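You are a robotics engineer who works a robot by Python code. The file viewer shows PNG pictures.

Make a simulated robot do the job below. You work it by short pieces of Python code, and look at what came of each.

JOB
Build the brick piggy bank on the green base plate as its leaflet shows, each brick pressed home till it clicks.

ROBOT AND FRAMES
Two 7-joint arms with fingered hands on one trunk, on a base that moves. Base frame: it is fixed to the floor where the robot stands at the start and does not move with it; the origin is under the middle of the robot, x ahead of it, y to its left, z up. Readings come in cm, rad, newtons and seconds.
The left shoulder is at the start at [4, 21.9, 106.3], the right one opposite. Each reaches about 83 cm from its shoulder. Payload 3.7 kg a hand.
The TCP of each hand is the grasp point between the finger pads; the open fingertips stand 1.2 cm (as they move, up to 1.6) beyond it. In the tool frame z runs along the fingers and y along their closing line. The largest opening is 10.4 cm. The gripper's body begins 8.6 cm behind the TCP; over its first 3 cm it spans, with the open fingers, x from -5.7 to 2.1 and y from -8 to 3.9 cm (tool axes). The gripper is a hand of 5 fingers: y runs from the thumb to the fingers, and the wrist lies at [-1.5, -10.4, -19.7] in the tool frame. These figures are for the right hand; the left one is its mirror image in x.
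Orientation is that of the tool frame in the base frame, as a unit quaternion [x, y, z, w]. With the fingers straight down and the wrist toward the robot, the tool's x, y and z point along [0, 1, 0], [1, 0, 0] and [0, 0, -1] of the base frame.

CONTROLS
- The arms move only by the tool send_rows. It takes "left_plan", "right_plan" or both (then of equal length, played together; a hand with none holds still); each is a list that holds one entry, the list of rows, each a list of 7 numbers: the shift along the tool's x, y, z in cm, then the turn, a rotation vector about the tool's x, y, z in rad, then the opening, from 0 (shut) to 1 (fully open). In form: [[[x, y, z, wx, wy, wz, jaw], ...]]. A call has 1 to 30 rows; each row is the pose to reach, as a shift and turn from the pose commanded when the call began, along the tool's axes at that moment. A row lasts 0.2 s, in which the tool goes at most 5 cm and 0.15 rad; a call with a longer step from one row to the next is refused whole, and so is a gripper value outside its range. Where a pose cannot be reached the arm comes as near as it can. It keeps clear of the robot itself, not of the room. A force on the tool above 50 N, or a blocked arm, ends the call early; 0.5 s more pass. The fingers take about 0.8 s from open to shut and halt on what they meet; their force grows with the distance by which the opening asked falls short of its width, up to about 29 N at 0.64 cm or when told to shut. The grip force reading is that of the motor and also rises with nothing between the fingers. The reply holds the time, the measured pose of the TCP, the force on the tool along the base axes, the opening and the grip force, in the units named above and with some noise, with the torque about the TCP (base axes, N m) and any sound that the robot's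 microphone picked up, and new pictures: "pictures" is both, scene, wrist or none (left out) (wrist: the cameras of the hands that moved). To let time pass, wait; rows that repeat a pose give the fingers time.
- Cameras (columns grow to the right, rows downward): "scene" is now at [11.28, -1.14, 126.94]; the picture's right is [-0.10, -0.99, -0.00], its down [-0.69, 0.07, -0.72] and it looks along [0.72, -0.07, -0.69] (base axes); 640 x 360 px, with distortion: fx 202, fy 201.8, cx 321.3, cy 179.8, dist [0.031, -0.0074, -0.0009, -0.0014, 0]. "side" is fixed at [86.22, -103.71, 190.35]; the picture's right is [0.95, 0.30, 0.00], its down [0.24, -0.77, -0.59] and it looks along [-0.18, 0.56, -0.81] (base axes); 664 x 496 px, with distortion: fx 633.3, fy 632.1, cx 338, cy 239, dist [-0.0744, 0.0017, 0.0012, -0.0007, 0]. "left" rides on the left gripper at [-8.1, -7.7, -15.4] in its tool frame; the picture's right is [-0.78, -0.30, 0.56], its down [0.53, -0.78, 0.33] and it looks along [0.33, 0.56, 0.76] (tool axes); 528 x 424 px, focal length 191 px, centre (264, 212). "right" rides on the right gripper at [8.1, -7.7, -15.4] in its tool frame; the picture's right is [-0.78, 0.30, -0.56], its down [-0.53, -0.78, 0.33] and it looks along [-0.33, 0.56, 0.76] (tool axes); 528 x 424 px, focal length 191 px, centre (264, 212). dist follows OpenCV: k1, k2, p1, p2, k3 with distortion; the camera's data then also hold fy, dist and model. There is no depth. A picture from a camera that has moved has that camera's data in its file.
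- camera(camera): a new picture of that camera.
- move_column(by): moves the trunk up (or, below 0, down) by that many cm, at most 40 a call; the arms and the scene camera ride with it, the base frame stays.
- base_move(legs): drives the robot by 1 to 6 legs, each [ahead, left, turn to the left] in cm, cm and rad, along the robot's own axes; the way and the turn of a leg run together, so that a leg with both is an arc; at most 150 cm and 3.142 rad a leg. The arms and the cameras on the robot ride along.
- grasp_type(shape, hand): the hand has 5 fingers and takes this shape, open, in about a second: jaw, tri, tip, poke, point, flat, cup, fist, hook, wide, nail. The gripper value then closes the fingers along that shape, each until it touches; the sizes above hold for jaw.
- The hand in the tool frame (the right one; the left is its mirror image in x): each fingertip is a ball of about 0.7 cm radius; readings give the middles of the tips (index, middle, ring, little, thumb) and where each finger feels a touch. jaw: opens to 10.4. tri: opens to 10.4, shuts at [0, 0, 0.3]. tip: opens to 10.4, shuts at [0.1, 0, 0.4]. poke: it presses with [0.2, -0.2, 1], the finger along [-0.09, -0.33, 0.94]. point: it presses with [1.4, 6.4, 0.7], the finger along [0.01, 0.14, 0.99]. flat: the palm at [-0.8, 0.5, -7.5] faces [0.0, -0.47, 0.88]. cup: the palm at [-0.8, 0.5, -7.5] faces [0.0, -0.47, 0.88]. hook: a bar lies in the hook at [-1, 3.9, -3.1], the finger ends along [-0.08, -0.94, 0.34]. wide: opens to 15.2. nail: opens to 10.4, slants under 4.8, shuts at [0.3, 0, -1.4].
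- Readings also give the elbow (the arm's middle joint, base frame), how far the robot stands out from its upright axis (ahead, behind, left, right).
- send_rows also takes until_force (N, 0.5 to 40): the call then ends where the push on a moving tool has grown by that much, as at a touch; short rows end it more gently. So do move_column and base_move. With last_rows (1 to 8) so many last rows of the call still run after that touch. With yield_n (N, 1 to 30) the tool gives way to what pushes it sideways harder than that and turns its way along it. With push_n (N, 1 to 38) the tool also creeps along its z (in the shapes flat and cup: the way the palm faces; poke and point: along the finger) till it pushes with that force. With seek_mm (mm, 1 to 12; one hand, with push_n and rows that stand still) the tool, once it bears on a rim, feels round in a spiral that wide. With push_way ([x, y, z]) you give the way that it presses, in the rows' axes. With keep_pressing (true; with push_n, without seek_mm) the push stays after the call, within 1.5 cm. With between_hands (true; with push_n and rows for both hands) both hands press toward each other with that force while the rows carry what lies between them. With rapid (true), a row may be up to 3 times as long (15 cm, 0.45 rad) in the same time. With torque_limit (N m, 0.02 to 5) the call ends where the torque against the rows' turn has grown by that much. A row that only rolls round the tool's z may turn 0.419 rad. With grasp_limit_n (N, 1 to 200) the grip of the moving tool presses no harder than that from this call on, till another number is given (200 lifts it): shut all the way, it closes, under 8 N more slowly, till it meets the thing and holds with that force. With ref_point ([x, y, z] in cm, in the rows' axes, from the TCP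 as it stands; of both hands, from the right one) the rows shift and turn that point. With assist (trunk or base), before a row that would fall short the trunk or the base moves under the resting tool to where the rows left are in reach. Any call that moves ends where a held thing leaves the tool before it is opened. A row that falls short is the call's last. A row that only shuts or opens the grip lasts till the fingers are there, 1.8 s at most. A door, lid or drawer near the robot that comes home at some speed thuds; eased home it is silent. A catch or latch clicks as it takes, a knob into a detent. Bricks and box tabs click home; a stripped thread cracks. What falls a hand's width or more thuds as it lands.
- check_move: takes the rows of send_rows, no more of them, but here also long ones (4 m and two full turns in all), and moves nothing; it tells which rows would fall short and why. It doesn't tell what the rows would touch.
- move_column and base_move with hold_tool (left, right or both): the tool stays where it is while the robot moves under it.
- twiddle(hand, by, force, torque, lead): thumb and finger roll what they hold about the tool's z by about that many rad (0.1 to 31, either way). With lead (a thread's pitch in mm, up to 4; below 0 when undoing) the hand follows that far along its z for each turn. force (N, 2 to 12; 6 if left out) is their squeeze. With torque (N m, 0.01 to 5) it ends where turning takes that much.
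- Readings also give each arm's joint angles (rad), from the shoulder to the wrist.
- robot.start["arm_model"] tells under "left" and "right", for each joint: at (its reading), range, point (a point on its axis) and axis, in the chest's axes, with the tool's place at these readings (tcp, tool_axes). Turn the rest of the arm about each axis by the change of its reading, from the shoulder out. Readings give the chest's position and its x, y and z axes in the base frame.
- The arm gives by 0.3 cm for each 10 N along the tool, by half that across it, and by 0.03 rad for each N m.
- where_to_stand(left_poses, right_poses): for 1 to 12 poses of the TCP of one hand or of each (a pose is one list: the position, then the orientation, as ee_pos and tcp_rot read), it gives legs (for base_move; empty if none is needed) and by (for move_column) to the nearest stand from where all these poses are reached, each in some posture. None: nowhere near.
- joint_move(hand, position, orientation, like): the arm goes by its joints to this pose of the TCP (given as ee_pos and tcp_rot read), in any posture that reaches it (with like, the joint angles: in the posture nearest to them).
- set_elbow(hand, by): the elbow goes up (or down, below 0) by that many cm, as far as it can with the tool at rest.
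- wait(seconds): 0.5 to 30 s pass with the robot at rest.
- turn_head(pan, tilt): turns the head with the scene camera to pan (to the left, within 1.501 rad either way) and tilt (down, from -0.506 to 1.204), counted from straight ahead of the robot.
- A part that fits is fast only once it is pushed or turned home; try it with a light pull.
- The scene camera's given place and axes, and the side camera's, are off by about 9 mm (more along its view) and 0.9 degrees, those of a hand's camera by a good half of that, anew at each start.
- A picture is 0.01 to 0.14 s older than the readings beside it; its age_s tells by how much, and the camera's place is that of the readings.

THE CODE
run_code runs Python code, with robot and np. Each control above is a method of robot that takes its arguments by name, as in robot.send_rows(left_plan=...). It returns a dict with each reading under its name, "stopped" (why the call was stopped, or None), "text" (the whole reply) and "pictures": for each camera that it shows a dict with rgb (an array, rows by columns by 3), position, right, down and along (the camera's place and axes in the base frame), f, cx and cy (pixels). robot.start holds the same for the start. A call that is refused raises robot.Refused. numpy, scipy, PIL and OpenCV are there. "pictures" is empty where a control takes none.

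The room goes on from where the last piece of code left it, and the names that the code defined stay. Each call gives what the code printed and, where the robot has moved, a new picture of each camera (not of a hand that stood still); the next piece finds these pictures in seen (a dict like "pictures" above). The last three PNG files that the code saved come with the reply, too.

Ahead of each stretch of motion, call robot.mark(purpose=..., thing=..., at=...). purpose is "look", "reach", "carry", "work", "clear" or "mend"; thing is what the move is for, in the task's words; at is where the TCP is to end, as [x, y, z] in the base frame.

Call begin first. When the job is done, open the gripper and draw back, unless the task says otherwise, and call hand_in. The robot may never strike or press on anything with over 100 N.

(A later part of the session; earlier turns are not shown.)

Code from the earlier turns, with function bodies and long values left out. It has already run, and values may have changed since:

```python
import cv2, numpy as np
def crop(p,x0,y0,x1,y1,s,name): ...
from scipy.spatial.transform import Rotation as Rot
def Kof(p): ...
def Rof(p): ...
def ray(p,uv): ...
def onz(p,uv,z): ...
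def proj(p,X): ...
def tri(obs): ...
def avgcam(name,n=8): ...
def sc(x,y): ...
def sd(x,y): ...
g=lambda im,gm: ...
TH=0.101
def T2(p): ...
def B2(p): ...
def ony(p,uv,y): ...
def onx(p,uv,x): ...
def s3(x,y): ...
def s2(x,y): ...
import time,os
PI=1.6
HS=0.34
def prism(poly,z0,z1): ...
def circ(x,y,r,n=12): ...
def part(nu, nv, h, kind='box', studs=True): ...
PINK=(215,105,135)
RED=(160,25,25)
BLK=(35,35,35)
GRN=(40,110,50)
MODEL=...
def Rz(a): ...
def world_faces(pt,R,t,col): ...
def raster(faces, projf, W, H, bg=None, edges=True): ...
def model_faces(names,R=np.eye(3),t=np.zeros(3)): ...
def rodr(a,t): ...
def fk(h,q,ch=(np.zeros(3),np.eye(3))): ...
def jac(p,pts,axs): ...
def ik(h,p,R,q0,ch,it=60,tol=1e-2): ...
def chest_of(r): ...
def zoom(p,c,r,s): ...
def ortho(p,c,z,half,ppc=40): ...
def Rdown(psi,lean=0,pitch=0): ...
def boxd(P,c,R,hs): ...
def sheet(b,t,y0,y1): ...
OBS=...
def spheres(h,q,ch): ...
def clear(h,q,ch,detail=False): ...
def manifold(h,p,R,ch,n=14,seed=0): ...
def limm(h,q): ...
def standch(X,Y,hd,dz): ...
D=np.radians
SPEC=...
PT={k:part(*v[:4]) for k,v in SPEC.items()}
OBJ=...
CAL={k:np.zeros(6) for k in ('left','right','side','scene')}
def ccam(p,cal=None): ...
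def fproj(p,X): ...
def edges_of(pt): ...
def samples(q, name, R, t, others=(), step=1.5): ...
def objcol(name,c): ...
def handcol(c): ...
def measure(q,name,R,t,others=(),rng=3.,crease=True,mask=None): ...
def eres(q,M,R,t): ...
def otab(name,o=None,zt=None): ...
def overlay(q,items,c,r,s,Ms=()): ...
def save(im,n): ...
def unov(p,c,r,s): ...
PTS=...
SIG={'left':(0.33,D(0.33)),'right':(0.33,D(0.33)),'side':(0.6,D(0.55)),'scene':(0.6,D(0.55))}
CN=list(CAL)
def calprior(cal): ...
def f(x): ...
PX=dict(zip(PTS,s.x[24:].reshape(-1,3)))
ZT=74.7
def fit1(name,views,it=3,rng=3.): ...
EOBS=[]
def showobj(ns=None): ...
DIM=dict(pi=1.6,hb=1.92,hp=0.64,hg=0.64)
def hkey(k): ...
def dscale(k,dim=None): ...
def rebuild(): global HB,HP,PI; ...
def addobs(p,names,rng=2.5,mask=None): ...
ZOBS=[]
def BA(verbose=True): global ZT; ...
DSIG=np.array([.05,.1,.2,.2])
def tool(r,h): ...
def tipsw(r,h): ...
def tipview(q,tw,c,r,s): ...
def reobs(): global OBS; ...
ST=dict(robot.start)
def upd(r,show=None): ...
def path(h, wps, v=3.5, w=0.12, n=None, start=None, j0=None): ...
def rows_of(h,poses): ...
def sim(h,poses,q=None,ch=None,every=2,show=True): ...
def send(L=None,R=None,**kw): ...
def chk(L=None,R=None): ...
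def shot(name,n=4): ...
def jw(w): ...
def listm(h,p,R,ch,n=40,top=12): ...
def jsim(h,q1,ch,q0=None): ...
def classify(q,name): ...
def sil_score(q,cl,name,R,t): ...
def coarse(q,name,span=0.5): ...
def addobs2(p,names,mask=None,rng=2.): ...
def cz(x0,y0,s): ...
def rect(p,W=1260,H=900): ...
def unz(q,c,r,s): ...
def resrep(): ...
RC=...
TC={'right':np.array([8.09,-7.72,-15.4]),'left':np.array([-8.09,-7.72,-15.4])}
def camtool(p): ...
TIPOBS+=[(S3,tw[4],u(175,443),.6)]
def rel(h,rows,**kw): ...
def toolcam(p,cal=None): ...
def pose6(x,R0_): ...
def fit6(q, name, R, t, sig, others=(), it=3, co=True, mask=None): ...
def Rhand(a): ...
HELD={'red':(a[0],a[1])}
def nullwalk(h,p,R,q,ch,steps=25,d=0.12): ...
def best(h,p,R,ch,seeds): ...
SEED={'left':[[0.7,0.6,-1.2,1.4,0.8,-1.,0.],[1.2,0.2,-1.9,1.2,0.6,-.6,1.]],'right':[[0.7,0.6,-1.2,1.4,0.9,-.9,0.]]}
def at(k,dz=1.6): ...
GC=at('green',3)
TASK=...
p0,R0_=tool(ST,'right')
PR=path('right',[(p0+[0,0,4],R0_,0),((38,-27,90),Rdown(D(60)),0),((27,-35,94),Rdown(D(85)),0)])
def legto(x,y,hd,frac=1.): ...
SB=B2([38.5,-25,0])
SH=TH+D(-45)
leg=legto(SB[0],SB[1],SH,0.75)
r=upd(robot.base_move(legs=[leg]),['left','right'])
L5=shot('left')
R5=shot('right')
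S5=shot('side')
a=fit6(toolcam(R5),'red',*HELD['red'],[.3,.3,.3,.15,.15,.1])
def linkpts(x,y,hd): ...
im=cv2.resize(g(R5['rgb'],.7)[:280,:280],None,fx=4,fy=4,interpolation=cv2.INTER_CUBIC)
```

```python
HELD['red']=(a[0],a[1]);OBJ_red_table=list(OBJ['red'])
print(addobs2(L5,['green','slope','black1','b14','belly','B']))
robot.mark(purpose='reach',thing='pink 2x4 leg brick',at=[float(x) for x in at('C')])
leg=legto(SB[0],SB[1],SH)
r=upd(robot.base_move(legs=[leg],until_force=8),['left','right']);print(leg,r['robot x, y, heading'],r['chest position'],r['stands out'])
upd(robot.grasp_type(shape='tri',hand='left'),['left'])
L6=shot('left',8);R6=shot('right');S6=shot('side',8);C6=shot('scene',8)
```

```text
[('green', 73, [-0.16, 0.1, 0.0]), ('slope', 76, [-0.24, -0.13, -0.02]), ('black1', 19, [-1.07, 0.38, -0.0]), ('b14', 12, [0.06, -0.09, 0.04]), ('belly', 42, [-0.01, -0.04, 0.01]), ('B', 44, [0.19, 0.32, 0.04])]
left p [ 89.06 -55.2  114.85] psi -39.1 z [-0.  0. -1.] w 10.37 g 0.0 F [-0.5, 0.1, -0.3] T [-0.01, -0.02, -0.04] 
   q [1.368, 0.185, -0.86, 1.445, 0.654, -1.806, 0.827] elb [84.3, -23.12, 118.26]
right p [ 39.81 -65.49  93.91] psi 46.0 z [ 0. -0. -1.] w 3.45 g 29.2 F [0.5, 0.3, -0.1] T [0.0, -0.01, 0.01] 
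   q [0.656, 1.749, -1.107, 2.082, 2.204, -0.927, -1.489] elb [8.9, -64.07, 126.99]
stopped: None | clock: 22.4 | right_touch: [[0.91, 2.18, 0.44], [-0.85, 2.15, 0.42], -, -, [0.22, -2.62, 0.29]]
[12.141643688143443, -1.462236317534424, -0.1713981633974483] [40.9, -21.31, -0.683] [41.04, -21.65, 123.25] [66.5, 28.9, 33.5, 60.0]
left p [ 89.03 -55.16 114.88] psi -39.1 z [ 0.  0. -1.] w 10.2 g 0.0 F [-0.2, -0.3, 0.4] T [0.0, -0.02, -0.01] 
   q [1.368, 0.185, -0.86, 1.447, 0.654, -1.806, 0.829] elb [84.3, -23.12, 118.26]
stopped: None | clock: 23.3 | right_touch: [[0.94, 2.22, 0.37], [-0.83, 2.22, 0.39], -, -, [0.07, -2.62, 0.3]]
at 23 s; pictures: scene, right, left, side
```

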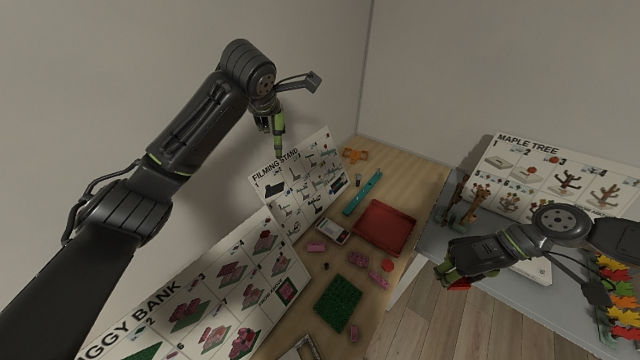

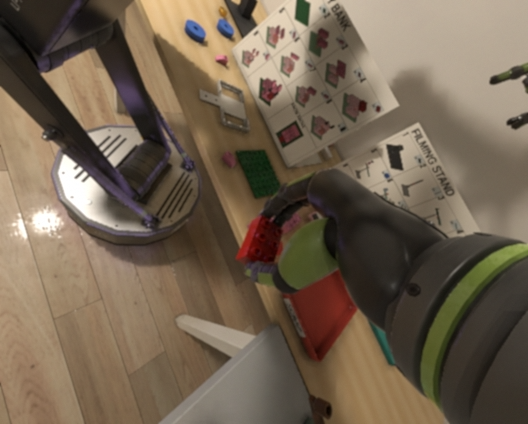

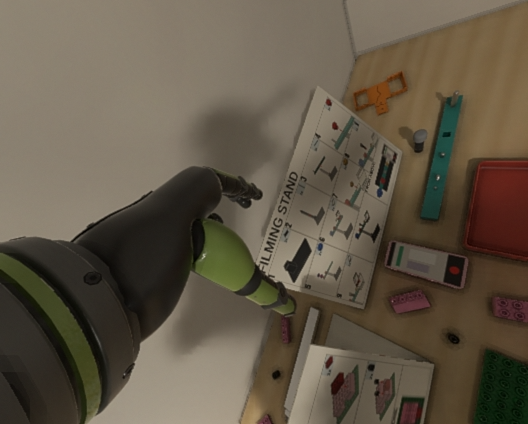

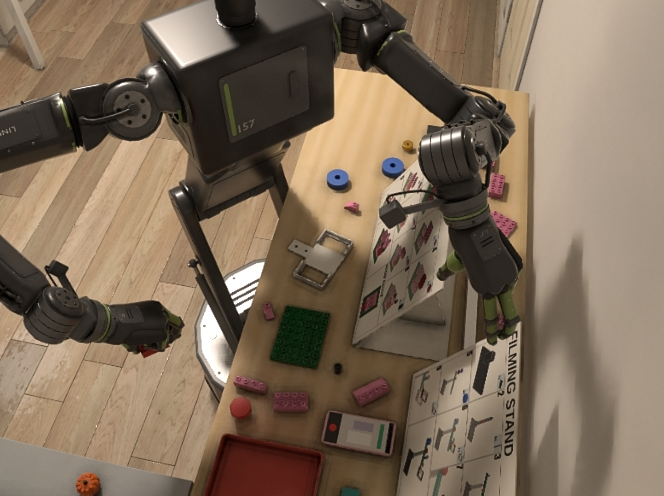

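```python
def classify(q,name):
    im=q['rgb'].astype(float);s=np.maximum(im.sum(2),1);r,g_,b=[im[...,i]/s for i in range(3)];k=SPEC[name][4]
    if k==PINK: m=((r>0.37)&(b>g_*0.86)&(r-g_>0.09)&(r<0.56))|((s>600)&(b>g_*0.93)&(r>g_*1.03))
    elif k==RED: m=r>0.52
    elif k==GRN: m=(g_>0.39)&(g_>r*1.3)
    else: m=s<115
    hand=((s<330)&(abs(r-g_)<0.06)&(abs(g_-b)<0.08))|((g_>r*0.98)&(r>b*1.3)&(r>0.3)&(g_<r*1.3))
    return np.where(m,1.,np.where(hand&(k!=BLK),0.,-1.)).astype(np.float32)
def objcol(name,c):
    r,g_,b=c/max(c.sum(),1);k=SPEC[name][4]
    if k==PINK: return 0.37<r<0.57 and b>g_*0.84 and r-g_>0.1 or (c.sum()>600 and b>g_*.93 and r>g_*1.03)
    if k==RED: return r>0.5
    if k==GRN: return g_>0.38 and g_>r*1.2
    return c.sum()<150
POFF={}
def ccam(p,cal=None,off=None):
    c=CAL[p['name']] if cal is None else cal
    off=POFF.get(id(p['rgb'])) if off is None else off
    R=Rof(p);Rn=Rot.from_rotvec(c[3:]).as_matrix()@R
    q=dict(p);q['position']=np.array(p['position'])+R.T@c[:3]
    if off is not None and off is not False: q['position']=q['position']+off[:3];Rn=Rn@Rot.from_rotvec(off[3:]).as_matrix().T
    q['right'],q['down'],q['along']=Rn;return q
def toolcam(p,cal=None):
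    h=p['name'];q=dict(p);q['position']=TC[h].copy();q['right'],q['down'],q['along']=RC[h];return ccam(q,cal,False)
# hand-camera tip points are kept in the tool frame
TT=[];TW=[]
for p,X,uv,sg in TIPOBS:
    if p['name'] in('left','right'): t,R=camtool(p);TT.append((p,R.T@(X-t),uv,sg))
    else: TW.append((p,X,uv,sg))
HOBS=[]  # (picture, part, edge points, pose guess, priors) of held parts, tool frame
ZOFF={}  # parts that stand on others: name -> height key
def BA(verbose=True,iters=4):
    global ZT
    pics={}
    for p in [e[0] for e in EOBS]+[p for o in PTS.values() for p,_ in o]+[e[0] for e in TW]: pics[id(p['rgb'])]=p
    V={('cal',k):CAL[k].copy() for k in CN};V['zt']=np.array([ZT]);V['dim']=np.array(list(DIM.values()));DK=list(DIM)
    V.update({('o',k):np.array(v,float) for k,v in OBJ.items()});V.update({('x',k):v.copy() for k,v in PX.items()})
    V.update({('off',i):POFF.get(i,np.zeros(6)).copy() for i,p in pics.items()})
    for k in CN: V[('f',k)]=np.array([FS[k]])
    B=[]
    def cam(p,c,o,f): q=ccam(p,c,o);q['f']=p['f0']*(1+f[0]) if 'f0' in p else p['f']*(1+f[0]);q['fy']=q['f']*p.get('fy',p['f'])/p['f'];return q
    ck=lambda p:[('cal',p['name']),('off',id(p['rgb'])),('f',p['name'])]
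    for k in CN:
        B.append(([('cal',k)],lambda c,k=k:np.r_[c[:3]/SIG[k][0]/[1,1,1.4],c[3:]/SIG[k][1]]));B.append(([('f',k)],lambda f:f/FSIG))
    for i,p in pics.items(): B.append(([('off',i)],lambda o,s=(1e-3 if p['name']=='side' else 1.):o/s/[.09,.09,.09,.0013,.0013,.0013]))
    for k in OBJ: B.append(([('o',k)],lambda o,o0=np.array(OBJ[k]):(o-o0)*[.2,.2,2]))
    B.append((['dim'],lambda d:(d-[1.6,1.92,.64,.5])/DSIG))
    for z,sg in ZOBS: B.append((['zt'],lambda x,z=z,sg=sg:(x-z)/sg))
    for k,o in PTS.items():
        for p,uv in o: B.append((ck(p)+[('x',k)],lambda c,o,f,X,p=p,uv=uv:(fproj(cam(p,c,o,f),X[None])[0][0]-uv)/.5))
    for p,X,uv,sg in TW: B.append((ck(p),lambda c,o,f,p=p,X=X,uv=uv,sg=sg:(fproj(cam(p,c,o,f),X[None])[0][0]-uv)/np.hypot(sg,.5)))
    for p,X,uv,sg in TT: B.append(([('cal',p['name'])],lambda c,p=p,X=X,uv=uv,sg=sg:(fproj(toolcam(p,c),X[None])[0][0]-uv)/sg))
    def fe(c,o,f,ob,zt,d,p,k,m):
        m=m.copy();m[:,:3]*=dscale(k,dict(zip(DK,d)));e=eres(cam(p,c,o,f),m,*otab(k,ob,zt[0]));return e/(1+(e/.6)**2)**.35/.25*min(1,np.sqrt(10/len(m)))
    for p,k,m in EOBS: B.append((ck(p)+[('o',k),'zt','dim'],lambda *a,p=p,k=k,m=m:fe(*a,p,k,m)))
    for p,k,m,R0_,x0,sg in HOBS:
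        key=('h',len(B));V[key]=x0.copy()
        def fh(c,x,d,p=p,k=k,m=m,R0_=R0_,x0=x0,sg=sg):
            m=m.copy();m[:,:3]*=dscale(k,dict(zip(DK,d)));e=eres(toolcam(p,c),m,*pose6(x,R0_));return np.r_[e/(1+(e/.6)**2)**.35/.25*min(1,np.sqrt(10/len(m))),(x-x0)/sg]
        B.append(([('cal',p['name']),key,'dim'],fh))
    ix={};n=0
    for k,v in V.items(): ix[k]=np.arange(n,n+len(v));n+=len(v)
    for it in range(iters):
        H=np.zeros((n,n));gv=np.zeros(n);cost=0;nr=0
        for keys,fn in B:
            a=[V[k] for k in keys];r0=fn(*a);J=[]
            for j in range(len(a)):
                for i in range(len(a[j])):
                    b=list(a);b[j]=a[j].copy();b[j][i]+=1e-5;J.append((fn(*b)-r0)/1e-5)
            J=np.array(J).T;I=np.concatenate([ix[k] for k in keys]);H[np.ix_(I,I)]+=J.T@J;gv[I]+=J.T@r0;cost+=r0@r0;nr+=len(r0)
        C=np.linalg.inv(H);dx=-C@gv
        for k in V: V[k]=V[k]+dx[ix[k]]*(.8 if it<iters-1 else 1)
    sd_=np.sqrt(np.diag(C))
    for k in CN:
        CAL[k]=V[('cal',k)];FS[k]=float(V[('f',k)][0])
        if verbose: s=sd_[ix[('cal',k)]];print(k,CAL[k][:3],np.degrees(CAL[k][3:]),'sd',s[:3],np.degrees(s[3:]),'f',round(FS[k],4))
    ZT=float(V['zt'][0]);DIM.update({k:float(v) for k,v in zip(DK,V['dim'])});rebuild()
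    for k in OBJ: OBJ[k]=list(V[('o',k)])
    for k in PX: PX[k]=V[('x',k)]
    for i in pics: POFF[i]=V[('off',i)]
    print('ZT',round(ZT,2),'+-',sd_[ix['zt']],'cost',round(cost),nr,{k:round(v,3) for k,v in DIM.items()},sd_[ix['dim']]*10)
    if verbose:
        for i,p in pics.items():
            if p['name']!='side': print('  off',p['name'],np.round(p['position']),POFF[i][:3],np.degrees(POFF[i][3:]))
    return V
FS={k:0. for k in CN};FSIG=1e-6
EOBS[:]=[e for e in EOBS if not(e[0] is L5)]
print(addobs2(L5,['green','slope','black1','b14','belly','B']));print(addobs2(L6,['green','slope','black1','b14','black2','C']));print(addobs2(C6,['green','slope','C','a14','ear2']));print(addobs2(R6,['ear1','ear2']))
t0=time.time();V=BA();print(time.time()-t0);showobj()
al=[(k,)+otab(k) for k in OBJ if k!='red']
save(overlay(ccam(L6),al,(76,-46,75),150,4,[m for p,k,m in EOBS if p is L6]),'a.png')
```

```text
[('green', 73, [-0.16, 0.1, 0.0]), ('slope', 76, [-0.25, -0.15, -0.02]), ('black1', 23, [-0.12, 0.05, -0.0]), ('b14', 13, [0.06, -0.09, 0.04]), ('belly', 42, [-0.01, -0.04, 0.01]), ('B', 44, [0.19, 0.31, 0.03])]
[('green', 72, [-0.33, -0.18, 0.0]), ('slope', 66, [-0.38, -0.12, -0.01]), ('black1', 22, [-0.23, 0.02, 0.0]), ('b14', 20, [0.19, -0.24, -0.01]), ('black2', 18, [-0.0, 0.35, -0.0]), ('C', 31, [-0.15, -0.02, -0.0])]
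[('green', 30, [-0.27, -0.1, 0.01]), ('slope', 21, [0.07, -0.23, 0.02]), ('C', 5, [-0.91, -0.05, 0.47]), ('a14', 30, [-0.1, -0.14, 0.01]), ('ear2', 9, [-0.09, -0.14, 0.02])]
[('ear1', 6, [-0.07, 0.2, 0.02]), ('ear2', 17, [-0.06, -0.02, -0.01])]
left [-0.22  0.29  0.17] [ 0.52 -0.16  0.12] sd [0.06 0.06 0.08] [0.1  0.1  0.07] f 0.0
right [ 0.02  0.44 -0.58] [-0.18  0.29  0.12] sd [0.05 0.05 0.09] [0.08 0.09 0.08] f -0.0
side [-0.18  0.14 -0.47] [-0.85  0.42  0.17] sd [0.25 0.22 0.17] [0.09 0.1  0.08] f -0.0
scene [ 0.   -0.55  0.47] [-0.41 -0.61 -0.61] sd [0.12 0.16 0.11] [0.12 0.11 0.08] f -0.0
ZT 74.96 +- [0.09] cost 1036 2427 {'pi': 1.57, 'hb': 1.738, 'hp': 0.564, 'hg': 0.235} [0.04 0.2  0.78 0.66]
  off left [ 51.  -4. 113.] [-0.   -0.07  0.03] [-0.01 -0.03 -0.02]
  off right [ 29. -26. 116.] [-0.06 -0.03  0.01] [ 0.04 -0.05 -0.04]
  off scene [ 11.  -1. 127.] [-0.01 -0.02  0.04] [-0.01 -0.01 -0.04]
  off right [ 41. -12.  99.] [-0.01 -0.03  0.12] [-0.02 -0.03  0.07]
  off right [ 29. -26. 133.] [-0.11  0.    0.02] [ 0.01  0.04 -0.  ]
  off left [ 51.  -4. 130.] [-0.09  0.03 -0.03] [ 0.01  0.07 -0.05]
  off right [ 41. -12.  92.] [ 0.03  0.1  -0.03] [ 0.01 -0.01  0.01]
  off left [ 74. -42. 130.] [-0.04 -0.01  0.04] [-0.    0.02  0.14]
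  off left [ 78. -57. 130.] [ 0.03  0.05 -0.1 ] [-0.    0.01 -0.06]
  off scene [ 49. -29. 144.] [ 0.03  0.01 -0.04] [0.01 0.01 0.03]
  off right [ 29. -65. 109.] [ 0.04  0.03 -0.04] [-0.04  0.   -0.02]
  off scene [ 11.  -1. 144.] [ 0.01 -0.01  0.01] [ 0.   -0.01 -0.01]
1.876265287399292
green [ 59.58 -47.58] -84.6
A [87.78 13.68] 4.9
B [91.26  4.99] 0.8
C [ 62.71 -61.82] -72.5
belly [93.22 -7.87] -109.6
red [ 51.67 -13.53] 38.5
a14 [ 53.98 -60.94] 0.7
b14 [ 98.72 -33.82] -56.1
slope [ 76.69 -55.01] 135.0
ear1 [ 59.53 -11.78] 168.5
ear2 [ 51.34 -44.49] -51.8
black1 [ 69.11 -52.48] 11.4
black2 [ 96.24 -22.81] -9.1
at 23 s; pictures: a.png
```

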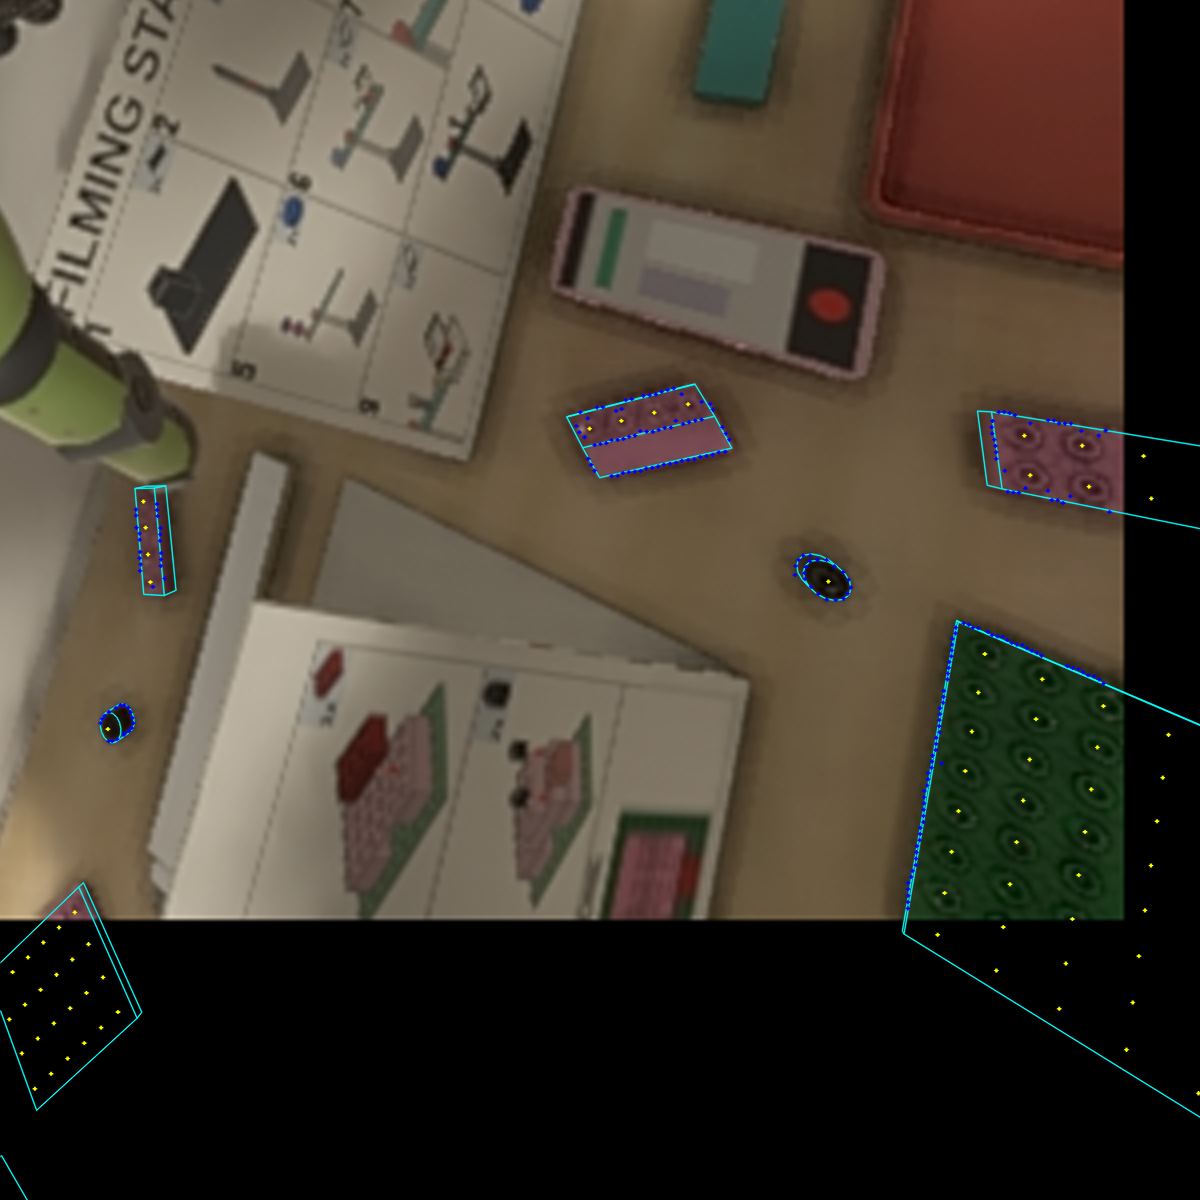

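```python
EOBS[:]=[e for e in EOBS if not(e[0] is C6 and e[1]=='C')]
reobs();OBS['wall']=(np.array([101.3+50,0,100]),np.eye(3),np.array([50,300,100.]))
def fetchpose(): 
    pass
Rc=Rdown(OBJ['C'][2]);pc=at('C',1.65)
for mid in [(74,-58,108),(70,-60,104)]:
    PLf=path('left',[(mid,Rdown(D(-55)),jw(7.5)),(pc+[0,0,6],Rc,jw(5.6))]);q=sim('left',PLf)
    sim('left',path('left',[(pc,Rc,jw(5.6))],start=PLf[-1][:2]),q=q)
chk(PLf)
```

```text
edge 42.40840437428458 back 99.30119261296984 leaf 64.91158587309675 79.92140456175801 [ 79.57 -11.16 101.37] [ 80.28 -53.15 101.22] fs [ 93.36 -56.97 101.33]
left 15 rows; end q [ 0.84 -0.07 -1.41  1.4   0.33 -1.18  0.89] elbow [ 73.72 -24.95 102.42] {'leaf': (1.0, 5, 10), 'self': (4.3, 3, 14), 'strut': (3.0, 5, 14)}
left 4 rows; end q [ 0.77 -0.09 -1.46  1.23  0.26 -1.02  0.9 ] elbow [ 71.9  -24.53 100.82] {'leaf': (1.7, 5, 0), 'strut': (2.8, 5, 1), 'self': (3.2, 3, 3), 'table': (7.1, 18, 3)}
left 15 rows; end q [ 0.85 -0.06 -1.43  1.4   0.34 -1.17  0.9 ] elbow [ 73.94 -25.06 102.68] {'leaf': (1.5, 5, 11), 'self': (4.5, 3, 14), 'strut': (3.1, 5, 14)}
left 4 rows; end q [ 0.78 -0.09 -1.47  1.23  0.27 -1.01  0.92] elbow [ 72.1  -24.64 101.03] {'leaf': (1.7, 5, 0), 'strut': (2.9, 5, 1), 'self': (3.3, 3, 3), 'table': (7.1, 18, 3)}
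every row is in reach
left fingertips at the last pose, as now bent (base frame): [[63.6, -67.5, 82.4], [65.4, -67.1, 82.3], [64.9, -60.2, 87.7], [66.0, -59.7, 88.3], [61.0, -56.1, 82.5]]
at 23 s; pictures: scene, side
```

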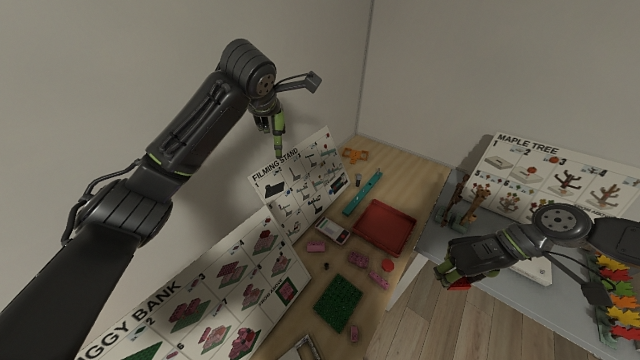

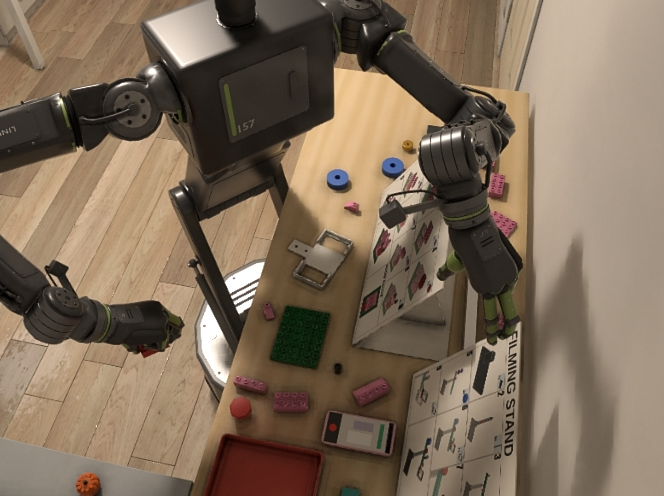

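```python
ch=chest_of(ST)
def target(n):
    nu,nv,h,kind,col,u,v,z,yaw=MODEL[n];R,t=otab('green');lev={0:0,1.92:1,2.56:2,4.48:3,6.4:4}[round(z,2)]
    zz=DIM['hg']+[0,DIM['hb'],DIM['hb']+DIM['hp'],2*DIM['hb']+DIM['hp'],3*DIM['hb']+DIM['hp']][lev]
    return R@Rz(yaw),t+R@np.array([u*DIM['pi'],v*DIM['pi'],zz])
Rg=Rdown(OBJ['green'][2]);print(target('legF')[1],target('legB')[1])
qs=nullwalk('left',pc+[0,0,6],Rc,q,ch)
qs=nullwalk('left',pc+[0,0,6],Rc,ik('left',pc+[0,0,6],Rc,[1.3,0,-2.1,1.4,.6,-.8,1.4],ch)[0],ch)
for q in sorted(qs,key=lambda q:q[0])[-12::2]: print(q,fk('left',q,ch)[2][3],clear('left',q,ch,True))
q1=ik('left',pc+[0,0,6],Rc,[1.3,-0.05,-2.08,1.4,.7,-.85,1.45],ch)[0];print(q1);jsim('left',q1,ch)
def chain(h,q,start,segs):
    for wps in segs:
        P_=path(h,wps,start=start);q=sim(h,P_,q=q);start=P_[-1][:2]
    return q,start
pF=target('legF')[1]+[0,0,1.65];pBk=target('legB')[1]+[0,0,1.65];RB=Rdown(OBJ['B'][2]);pB=at('B',1.65)
qq,ss=chain('left',q1,(pc+[0,0,6],Rc),[[(pc,Rc,0)],[(pc+[0,0,3],Rc,0),(pF+[0,0,2],Rg,0)],[(pF,Rg,0)],
 [(pF+[0,0,6],Rg,0),(B2((66,-52,100)),Rdown(D(-75)),0),(B2((80,-42,108)),Rdown(D(-60)),0),(B2((89,-20,106)),Rdown(D(-40)),0),(pB+[0,1,16],Rdown(D(-8)),0),(pB+[0,0,6],RB,0)],[(pB,RB,0)]])
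```

```text
[ 59.88 -50.7   75.19] [ 59.28 -44.45  75.19]
[ 1.06 -0.06 -1.68  1.4   0.49 -1.08  1.13] [ 76.72 -27.17 107.55] {'leaf': (2.1, 5), 'strut': (6.8, 5), 'self': (6.4, 3)}
[ 1.17 -0.08 -1.81  1.4   0.57 -1.02  1.25] [ 77.46 -28.52 110.53] {'leaf': (4.0, 5), 'self': (7.0, 3)}
[ 1.28 -0.12 -1.95  1.4   0.64 -0.95  1.38] [ 77.58 -29.96 113.59] {'leaf': (6.8, 5), 'self': (7.3, 3)}
[ 1.39 -0.17 -2.08  1.4   0.7  -0.87  1.5 ] [ 77.07 -31.42 116.62] {'self': (7.2, 3)}
[ 1.49 -0.23 -2.21  1.4   0.76 -0.79  1.63] [ 75.93 -32.86 119.51] {'self': (6.8, 3)}
[ 1.58 -0.31 -2.34  1.4   0.8  -0.7   1.76] [ 74.2  -34.22 122.13] {'self': (6.2, 3)}
[ 1.35 -0.15 -2.04  1.4   0.68 -0.9   1.46]
    [ 89.24 -55.03 114.97] [-0.  0. -1.] [ 84.81 -23.15 118.23] {}
    [ 85.02 -59.5  110.52] [ 0.05 -0.02 -1.  ] [ 83.67 -24.76 117.77] {}
    [ 80.31 -62.77 105.5 ] [ 0.07 -0.04 -1.  ] [ 82.47 -26.24 117.3 ] {}
    [ 75.4  -64.69 100.03] [ 0.08 -0.05 -1.  ] [ 81.21 -27.6  116.83] {}
    [ 70.6  -65.16  94.26] [ 0.06 -0.06 -1.  ] [ 79.93 -28.82 116.38] {}
    [ 66.26 -64.17  88.38] [ 0.04 -0.04 -1.  ] [ 78.63 -29.92 115.95] {'self': (7.9, 3)}
    [ 62.71 -61.82  82.61] [-0. -0. -1.] [ 77.33 -30.9  115.56] {'self': (7.3, 3)}
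left 4 rows; end q [ 1.21 -0.19 -2.1   1.23  0.59 -0.81  1.47] elbow [ 75.33 -30.82 111.58] {'leaf': (6.2, 5, 3), 'self': (6.0, 3, 3), 'table': (7.1, 18, 3)}
left 6 rows; end q [ 1.29  0.05 -2.16  1.78  0.36 -0.93  1.56] elbow [ 81.4  -25.89 113.27] {'leaf': (5.3, 5, 5), 'self': (6.4, 3, 0)}
left 3 rows; end q [ 1.24  0.05 -2.18  1.73  0.32 -0.9   1.57] elbow [ 80.87 -25.76 111.88] {'leaf': (4.0, 5, 2), 'table': (7.3, 19, 2)}
left 32 rows; end q [ 2.26  2.57 -2.47  2.11  0.47 -0.96  0.66] elbow [ 54.69  19.32 105.7 ] {'leaf': (0.3, 26, 30), 'self': (8.0, 26, 3), 'wall': (4.7, 20, 28), 'strut': (5.8, 26, 31)}
  row 2 short 1.6
  row 3 short 3.7
left 4 rows; end q [ 2.33  2.57 -2.57  1.95  0.36 -0.82  0.68] elbow [ 55.63  18.4  104.27] {'leaf': (1.9, 26, 0), 'strut': (4.8, 26, 1), 'wall': (2.5, 20, 3)}
at 23 s; pictures: none, as the robot has not moved
```

```python
def chain(h,q,start,segs):
    for wps in segs:
        P_=path(h,wps,start=start,v=4.5,w=.14);q=sim(h,P_,q=q);start=P_[-1][:2]
    return q,start
qq,ss=chain('left',q1,(pc+[0,0,6],Rc),[[(pc,Rc,0)],[(pc+[0,0,3],Rc,0),(pF+[0,0,2],Rg,0)],[(pF,Rg,0)]])
print('lengthwise');RB2=Rdown(OBJ['B'][2]-np.pi/2);Rg2=Rdown(OBJ['green'][2]-np.pi/2)
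q2,s2_=chain('left',qq,ss,[[(pF+[0,0,6],Rg,0),(B2((66,-52,100)),Rg,0),(B2((79,-42,108)),Rg,0),(B2((88,-22,104)),RB2,0),(pB+[-1,-1,16],RB2,0),(pB+[0,0,6],RB2,0)],[(pB,RB2,0)],
 [(pB+[-1,-1,14],RB2,0),(B2((88,-22,104)),RB2,0),(B2((77,-42,108)),Rdown(D(-110)),0),(B2((62,-52,98)),Rdown(D(-150)),0),(pBk+[0,0,3],Rg2,0)]])
print('B across');listm('left',pB,RB,ch,top=14);print('A across');listm('left',at('A'),Rdown(OBJ['A'][2]),ch,top=14);print('place -174');listm('left',pBk,Rg2,ch,top=8)
```

```text
left 3 rows; end q [ 1.21 -0.19 -2.1   1.23  0.59 -0.81  1.47] elbow [ 75.33 -30.82 111.59] {'leaf': (6.2, 5, 2), 'self': (6.0, 3, 2), 'table': (7.1, 18, 2)}
left 5 rows; end q [ 1.29  0.05 -2.16  1.78  0.36 -0.93  1.56] elbow [ 81.39 -25.91 113.29] {'leaf': (5.3, 5, 4), 'self': (6.5, 3, 0)}
left 2 rows; end q [ 1.24  0.05 -2.18  1.73  0.32 -0.9   1.57] elbow [ 80.86 -25.78 111.91] {'leaf': (4.0, 5, 1), 'table': (7.3, 19, 1)}
lengthwise
left 24 rows; end q [ 2.45  2.32 -2.41  1.56  1.66 -1.36 -1.47] elbow [ 63.81  19.33 106.4 ] {'leaf': (5.4, 5, 0), 'self': (8.0, 26, 2), 'wall': (3.1, 14, 23)}
left 3 rows; end q [ 2.56  2.36 -2.56  1.4   1.62 -1.29 -1.59] elbow [ 64.45  17.68 104.29] {'wall': (3.1, 14, 0), 'table': (7.1, 19, 2)}
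left 25 rows; end q [ 1.36  0.13 -2.11  1.55  2.1  -0.68 -1.34] elbow [ 83.34 -24.41 115.58] {'wall': (3.4, 14, 0), 'leaf': (4.0, 9, 24), 'strut': (6.5, 14, 24)}
B across
   [-0.85  0.6   0.49  1.94  0.34 -0.79  0.77] elb [ 55.81  19.01 105.09] lim 0.3 {'leaf': (4.1, 26), 'strut': (4.0, 26), 'wall': (4.7, 20), 'table': (7.1, 19)}
   [-0.73  0.44  0.59  1.94  0.39 -0.87  0.5 ] elb [ 53.28  15.41 101.2 ] lim 0.42 {'leaf': (3.9, 13), 'strut': (4.0, 26), 'wall': (4.7, 20), 'table': (7.1, 19)}
   [-0.69  0.37  0.62  1.94  0.41 -0.9   0.4 ] elb [52.6  13.73 99.77] lim 0.47 {'leaf': (3.8, 13), 'strut': (4.0, 26), 'wall': (4.7, 20), 'table': (7.1, 19)}
   [-0.61  1.67 -0.69  1.94 -0.3  -0.76  2.56] elb [ 79.76  16.18 123.97] lim 0.45 {'leaf': (4.1, 26), 'strut': (4.0, 26), 'wall': (4.7, 20), 'table': (7.1, 18)}
   [-0.43  0.1   0.85  1.94  0.41 -1.06 -0.04] elb [51.61  4.15 94.22] lim 0.5 {'leaf': (3.7, 13), 'strut': (4.0, 26), 'wall': (4.7, 20), 'table': (7.1, 19), 'self': (6.6, 3)}
   [-0.37  0.05  0.91  1.94  0.4  -1.09 -0.13] elb [51.89  1.96 93.41] lim 0.45 {'leaf': (3.8, 13), 'strut': (4.0, 26), 'wall': (4.7, 20), 'table': (7.1, 19), 'self': (5.7, 3)}
   [-0.37  0.04  0.91  1.94  0.4  -1.1  -0.13] elb [51.95  1.81 93.36] lim 0.45 {'leaf': (3.8, 13), 'strut': (4.0, 26), 'wall': (4.7, 20), 'table': (7.1, 19), 'self': (5.7, 3)}
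   [-0.26 -0.03  1.01  1.94  0.37 -1.15 -0.28] elb [52.92 -2.01 92.32] lim 0.37 {'leaf': (3.5, 11), 'strut': (3.9, 26), 'wall': (4.7, 20), 'table': (7.0, 19), 'self': (4.3, 3)}
   [-0.23 -0.05  1.04  1.94  0.37 -1.16 -0.31] elb [53.21 -2.76 92.17] lim 0.35 {'leaf': (3.3, 11), 'strut': (4.0, 26), 'wall': (4.7, 20), 'table': (7.1, 19), 'self': (4.0, 3)}
   [-0.22  1.64 -1.05  1.94 -0.28 -0.74  2.49] elb [ 78.83  17.02 123.65] lim 0.51 {'leaf': (4.1, 26), 'strut': (4.0, 26), 'wall': (4.7, 20), 'table': (7.1, 18)}
   [-0.18 -0.07  1.08  1.94  0.36 -1.18 -0.37] elb [53.78 -4.25 91.92] lim 0.33 {'leaf': (2.9, 11), 'strut': (4.0, 26), 'wall': (4.7, 20), 'table': (7.1, 18), 'self': (3.6, 3)}
   [ 0.11  1.63 -1.36  1.94 -0.27 -0.74  2.45] elb [ 78.32  17.46 123.38] lim 0.55 {'leaf': (4.1, 26), 'strut': (4.0, 26), 'wall': (4.7, 20), 'table': (7.1, 18)}
   [ 1.12  1.65 -2.31  1.94 -0.23 -0.72  2.34] elb [ 76.69  18.73 122.63] lim 0.26 {'leaf': (4.1, 26), 'strut': (4.0, 26), 'wall': (4.7, 20), 'table': (7.1, 19)}
   [ 2.91  1.5   2.11  1.94 -0.28 -0.74  2.49] elb [ 78.86  17.   123.61] lim 0.06 {'leaf': (4.1, 26), 'strut': (4.0, 26), 'wall': (4.7, 20), 'table': (7.1, 19)}
A across
   [-0.91  0.38  0.75  1.87  0.6  -0.72  0.35] elb [ 49.14  16.98 104.33] lim 0.25 {'leaf': (6.9, 26), 'post': (1.8, 25), 'wall': (7.2, 20), 'table': (7.0, 19)}
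   [-0.73  0.22  0.89  1.87  0.63 -0.87  0.06] elb [48.18 11.82 99.59] lim 0.43 {'leaf': (6.9, 26), 'post': (1.8, 25), 'wall': (7.2, 20), 'table': (7.0, 19)}
   [-0.59  0.12  1.01  1.87  0.63 -0.97 -0.13] elb [48.64  7.71 96.69] lim 0.52 {'leaf': (6.9, 26), 'post': (1.8, 25), 'wall': (7.2, 20), 'table': (7.0, 19), 'self': (7.2, 3)}
   [-0.53  0.09  1.05  1.87  0.62 -1.01 -0.19] elb [49.05  6.1  95.73] lim 0.49 {'leaf': (6.9, 26), 'post': (1.8, 25), 'wall': (7.2, 20), 'table': (7.0, 19), 'self': (6.5, 3)}
   [-0.45  0.04  1.12  1.87  0.6  -1.07 -0.29] elb [49.89  3.79 94.51] lim 0.45 {'leaf': (6.9, 26), 'post': (1.8, 25), 'wall': (7.2, 20), 'table': (7.0, 19), 'self': (5.7, 3)}
   [-0.43  0.04  1.14  1.87  0.59 -1.08 -0.31] elb [50.15  3.21 94.23] lim 0.44 {'leaf': (6.9, 26), 'post': (1.8, 25), 'wall': (7.2, 20), 'table': (7.0, 19), 'self': (5.6, 3)}
   [-0.42  0.03  1.15  1.87  0.59 -1.09 -0.32] elb [50.26  2.96 94.11] lim 0.43 {'leaf': (6.9, 26), 'post': (1.8, 25), 'wall': (7.2, 20), 'table': (7.0, 19), 'self': (5.5, 3)}
   [-0.42  1.71 -1.15  1.87  2.52  0.78 -0.16] elb [ 79.35  16.46 125.48] lim 0.34 {'leaf': (6.9, 26), 'post': (1.8, 25), 'wall': (7.2, 20), 'table': (7.0, 19)}
   [-0.23 -0.04  1.32  1.87  0.53 -1.21 -0.52] elb [53.24 -2.11 92.26] lim 0.36 {'leaf': (6.9, 26), 'post': (1.8, 25), 'wall': (7.2, 20), 'table': (7.0, 19), 'self': (4.4, 3)}
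   [-0.02  1.7  -1.5   1.87 -0.61 -0.75  2.91] elb [ 78.09  17.56 125.44] lim 0.09 {'leaf': (6.9, 26), 'post': (1.8, 25), 'wall': (7.2, 20), 'table': (7.0, 19)}
   [ 0.09 -0.07  1.6   1.87  0.39 -1.36 -0.84] elb [59.86 -8.9  91.65] lim 0.33 {'leaf': (3.7, 8), 'strut': (7.7, 8), 'post': (1.8, 25), 'wall': (7.2, 20), 'table': (7.0, 19), 'self': (3.8, 3)}
   [ 0.15  1.7  -1.65  1.87  2.54  0.73 -0.26] elb [ 77.59  17.97 125.41] lim 0.32 {'leaf': (6.9, 26), 'post': (1.8, 25), 'wall': (7.2, 20), 'table': (7.0, 19)}
   [ 0.2  -0.07  1.69  1.87  0.33 -1.4  -0.96] elb [ 62.59 -10.8   92.11] lim 0.34 {'leaf': (2.0, 8), 'strut': (5.7, 8), 'post': (1.8, 25), 'wall': (7.2, 20), 'table': (7.0, 19), 'self': (3.8, 3)}
   [ 0.22 -0.06  1.71  1.87  0.32 -1.41 -0.97] elb [ 63.   -11.04  92.21] lim 0.34 {'leaf': (1.7, 8), 'strut': (5.4, 8), 'post': (1.8, 25), 'wall': (7.2, 20), 'table': (7.0, 18), 'self': (3.9, 3)}
place -174
   [ 0.2  -0.2  -0.5   1.47  0.58 -1.87 -1.68] elb [ 59.5  -17.67  93.44] lim 0.13 {'leaf': (4.2, 14), 'strut': (5.6, 14), 'table': (7.3, 19), 'self': (-1.0, 3)}
   [ 0.22 -0.17 -0.54  1.47  0.63 -1.85 -1.65] elb [ 60.47 -17.32  93.38] lim 0.16 {'leaf': (4.2, 14), 'strut': (5.6, 14), 'table': (7.3, 19), 'self': (-0.4, 3)}
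   [ 0.36 -0.   -0.79  1.47 -2.24  1.69  1.66] elb [ 66.58 -15.89  94.07] lim 0.32 {'leaf': (2.8, 5), 'strut': (4.8, 5), 'table': (7.3, 19), 'self': (2.6, 3)}
   [ 0.38  0.02 -0.83  1.47  0.94 -1.66 -1.46] elb [ 67.52 -15.79  94.33] lim 0.34 {'leaf': (2.1, 5), 'strut': (3.8, 5), 'table': (7.3, 19), 'self': (3.1, 3)}
   [ 0.45  0.08 -0.94  1.47  1.04 -1.58 -1.4 ] elb [ 69.98 -15.64  95.22] lim 0.43 {'leaf': (0.4, 5), 'strut': (1.4, 5), 'table': (7.3, 19), 'self': (4.3, 3)}
   [ 1.41  0.01 -2.33  1.47 -0.71  0.54  1.55] elb [ 81.46 -27.36 116.98] lim 0.24 {'leaf': (4.1, 13), 'strut': (5.6, 13), 'table': (7.3, 18)}
   [ 1.51 -0.1  -2.5   1.47  2.86 -0.47 -1.89] elb [ 79.5  -30.05 119.92] lim 0.0 {'leaf': (4.2, 14), 'strut': (5.6, 14), 'table': (7.3, 19)}
   [ 1.53 -0.12 -2.53  1.47 -0.21  0.46  1.2 ] elb [ 79.15 -30.42 120.31] lim 0.04 {'leaf': (4.3, 13), 'strut': (5.6, 13), 'table': (7.3, 19)}
at 23 s; pictures: none, as the robot has not moved
```

```python
def jmove(h,p,R,q):
    return upd(robot.joint_move(hand=h,position=[float(x) for x in p],orientation=[float(x) for x in Rot.from_matrix(R).as_quat()],like=[float(x) for x in q]),[h])
q1=ik('left',pc+[0,0,6],Rc,[1.38,-0.16,-2.07,1.4,.7,-.87,1.5],ch)[0];print(q1)
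jmove('left',pc+[0,0,6],Rc,q1)
L7=shot('left',10);S7=shot('side',4)
print(addobs2(L7,['C','a14','green','ear2']))
V=BA();showobj(['C','green','a14'])
al=[(k,)+otab(k) for k in OBJ if k!='red']
save(overlay(ccam(L7),al,(57,-54,75),130,5,[m for p,k,m in EOBS if p is L7]),'a.png')
```

```text
[ 1.38 -0.16 -2.08  1.4   0.7  -0.88  1.49]
left p [ 62.88 -61.94  82.53] psi -72.5 z [ 0.  0. -1.] w 10.2 g 0.1 F [-0.5, 0.0, -0.2] T [0.01, -0.02, 0.01] 
   q [1.176, -0.07, -1.813, 1.412, 0.567, -1.021, 1.255] elb [77.42, -28.15, 110.51]
stopped: None | clock: 26.1 | right_touch: [[0.9, 2.29, 0.36], [-0.88, 2.24, 0.38], -, -, [0.12, -2.62, 0.34]]
[('C', 87, [0.01, -0.16, -0.0]), ('a14', 144, [-0.07, -0.13, -0.01]), ('green', 145, [-0.09, -0.29, -0.0])]
left [-0.21  0.3   0.15] [ 0.53 -0.16  0.12] sd [0.06 0.05 0.08] [0.09 0.09 0.07] f 0.0
right [ 0.03  0.42 -0.63] [-0.13  0.29  0.11] sd [0.05 0.05 0.08] [0.08 0.09 0.07] f -0.0
side [-0.05  0.22 -0.51] [-0.88  0.48  0.13] sd [0.24 0.21 0.16] [0.08 0.1  0.07] f -0.0
scene [-0.01 -0.49  0.47] [-0.44 -0.65 -0.63] sd [0.12 0.16 0.11] [0.12 0.1  0.08] f -0.0
ZT 74.97 +- [0.08] cost 1034 2804 {'pi': 1.579, 'hb': 1.736, 'hp': 0.488, 'hg': 0.113} [0.03 0.19 0.76 0.55]
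  off left [ 51.  -4. 113.] [-0.01 -0.07  0.04] [-0.01 -0.03 -0.03]
  off right [ 29. -26. 116.] [-0.05 -0.04  0.  ] [ 0.04 -0.05 -0.04]
  off scene [ 11.  -1. 127.] [-0.01 -0.    0.05] [-0.01 -0.02 -0.02]
  off right [ 41. -12.  99.] [-0.   -0.03  0.12] [-0.02 -0.02  0.07]
  off right [ 29. -26. 133.] [-0.12 -0.01  0.03] [ 0.01  0.04 -0.01]
  off left [ 51.  -4. 130.] [-0.08  0.03 -0.03] [ 0.    0.07 -0.06]
  off right [ 41. -12.  92.] [ 0.01  0.1  -0.02] [ 0.01 -0.    0.01]
  off left [ 74. -42. 130.] [-0.03 -0.04  0.03] [-0.02  0.01  0.14]
  off left [ 78. -57. 130.] [ 0.04  0.01 -0.11] [-0.02 -0.   -0.04]
  off scene [ 49. -29. 144.] [ 0.02 -0.01 -0.06] [0.02 0.02 0.01]
  off right [ 29. -65. 109.] [ 0.03  0.03 -0.04] [-0.03  0.01 -0.01]
  off left [ 53. -57.  98.] [0.04 0.1  0.01] [ 0.04 -0.01 -0.  ]
  off scene [ 11.  -1. 144.] [0.   0.   0.01] [ 0.01 -0.01 -0.  ]
C [ 62.73 -61.85] -72.7
green [ 59.55 -47.65] -84.5
a14 [ 53.97 -60.94] 0.4
at 26 s; pictures: scene, left, side, a.png
```

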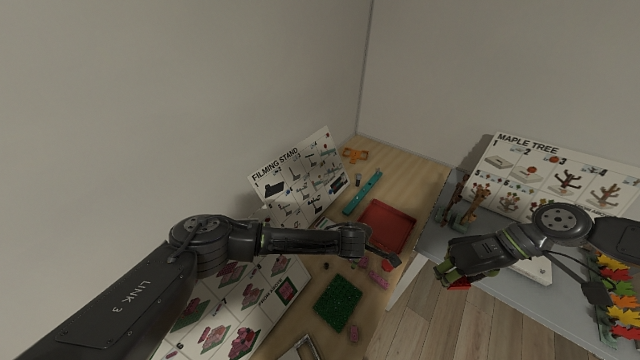

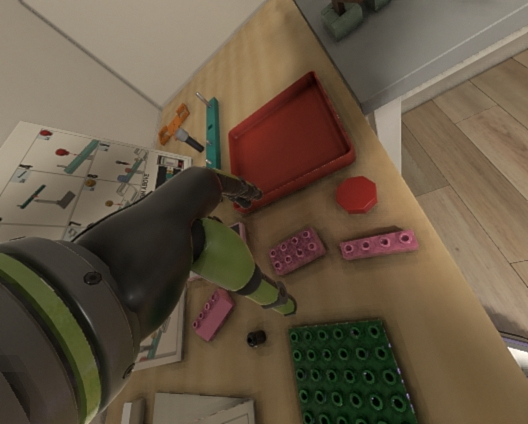

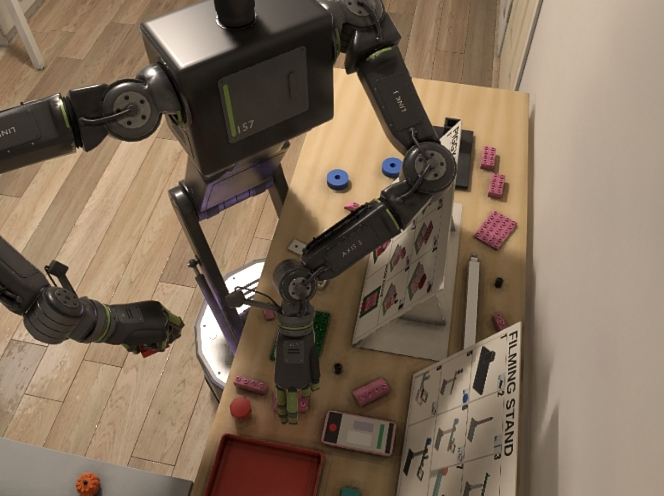

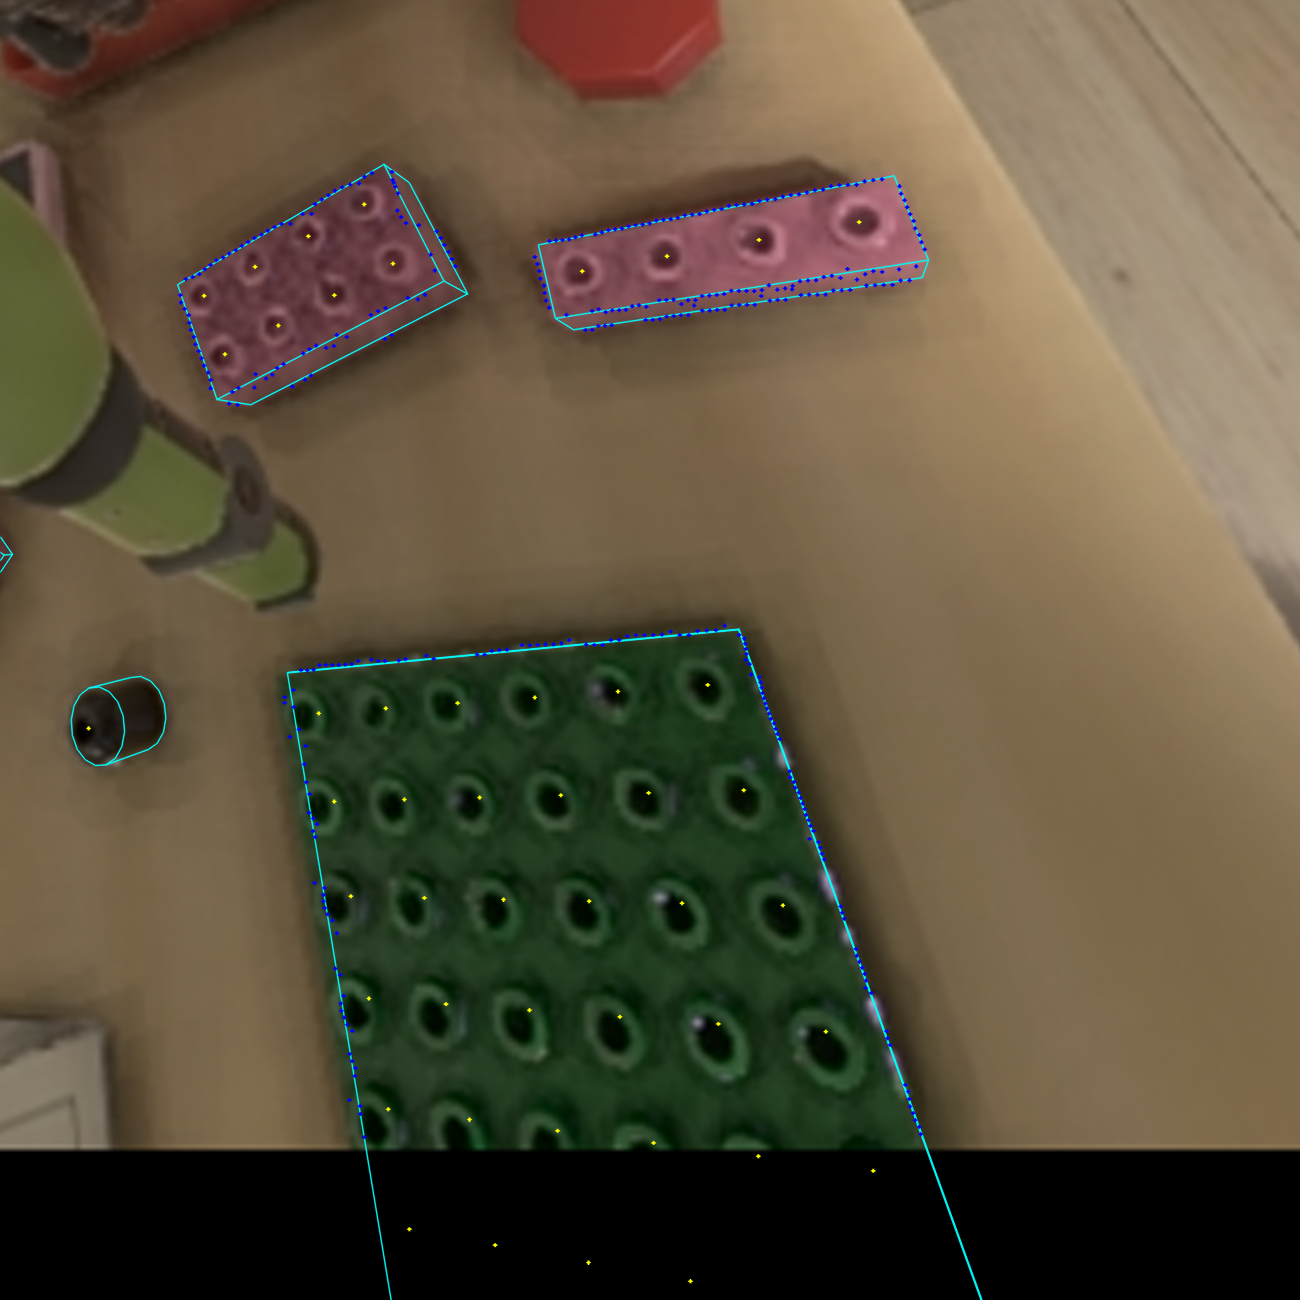

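```python
def rectobj(q,name,R,t,ppc=40,mg=0.8,dz=None):
    pt=PT[name];a=pt['nu']*PI/2+mg;b=pt['nv']*PI/2+mg
    X,Y=np.meshgrid(np.arange(-a,a,1/ppc),np.arange(b,-b,-1/ppc));Pn=np.stack([X,Y,np.full_like(X,pt['h']+HS if dz is None else dz)],-1)
    uv=fproj(q,Pn.reshape(-1,3)@R.T+t)[0].reshape(X.shape+(2,)).astype(np.float32)
    im=cv2.remap(q['rgb'],uv[...,0],uv[...,1],cv2.INTER_CUBIC);im=np.clip(im*(200/np.percentile(im,98)),0,255).astype(np.uint8)
    for x,y in pt['S']: cv2.circle(im,(int(round((x+a)*ppc)),int(round((b-y)*ppc))),1,(255,255,0),-1)
    return im
def hcat(ims):
    H=max(i.shape[0] for i in ims);return np.hstack([np.pad(i,((0,H-i.shape[0]),(0,4),(0,0))) for i in ims])
q=ccam(L7)
save(hcat([rectobj(q,'green',*otab('green'),60,dz=0.95),rectobj(q,'C',*otab('C'),80),np.rot90(rectobj(q,'a14',*otab('a14'),80)).copy()]),'a.png')
save(hcat([rectobj(ccam(L6),'green',*otab('green'),45,dz=0.95),rectobj(ccam(S6),'green',*otab('green'),45,dz=0.95)]),'b.png')
```

```text
at 26 s; pictures: a.png, b.png
```

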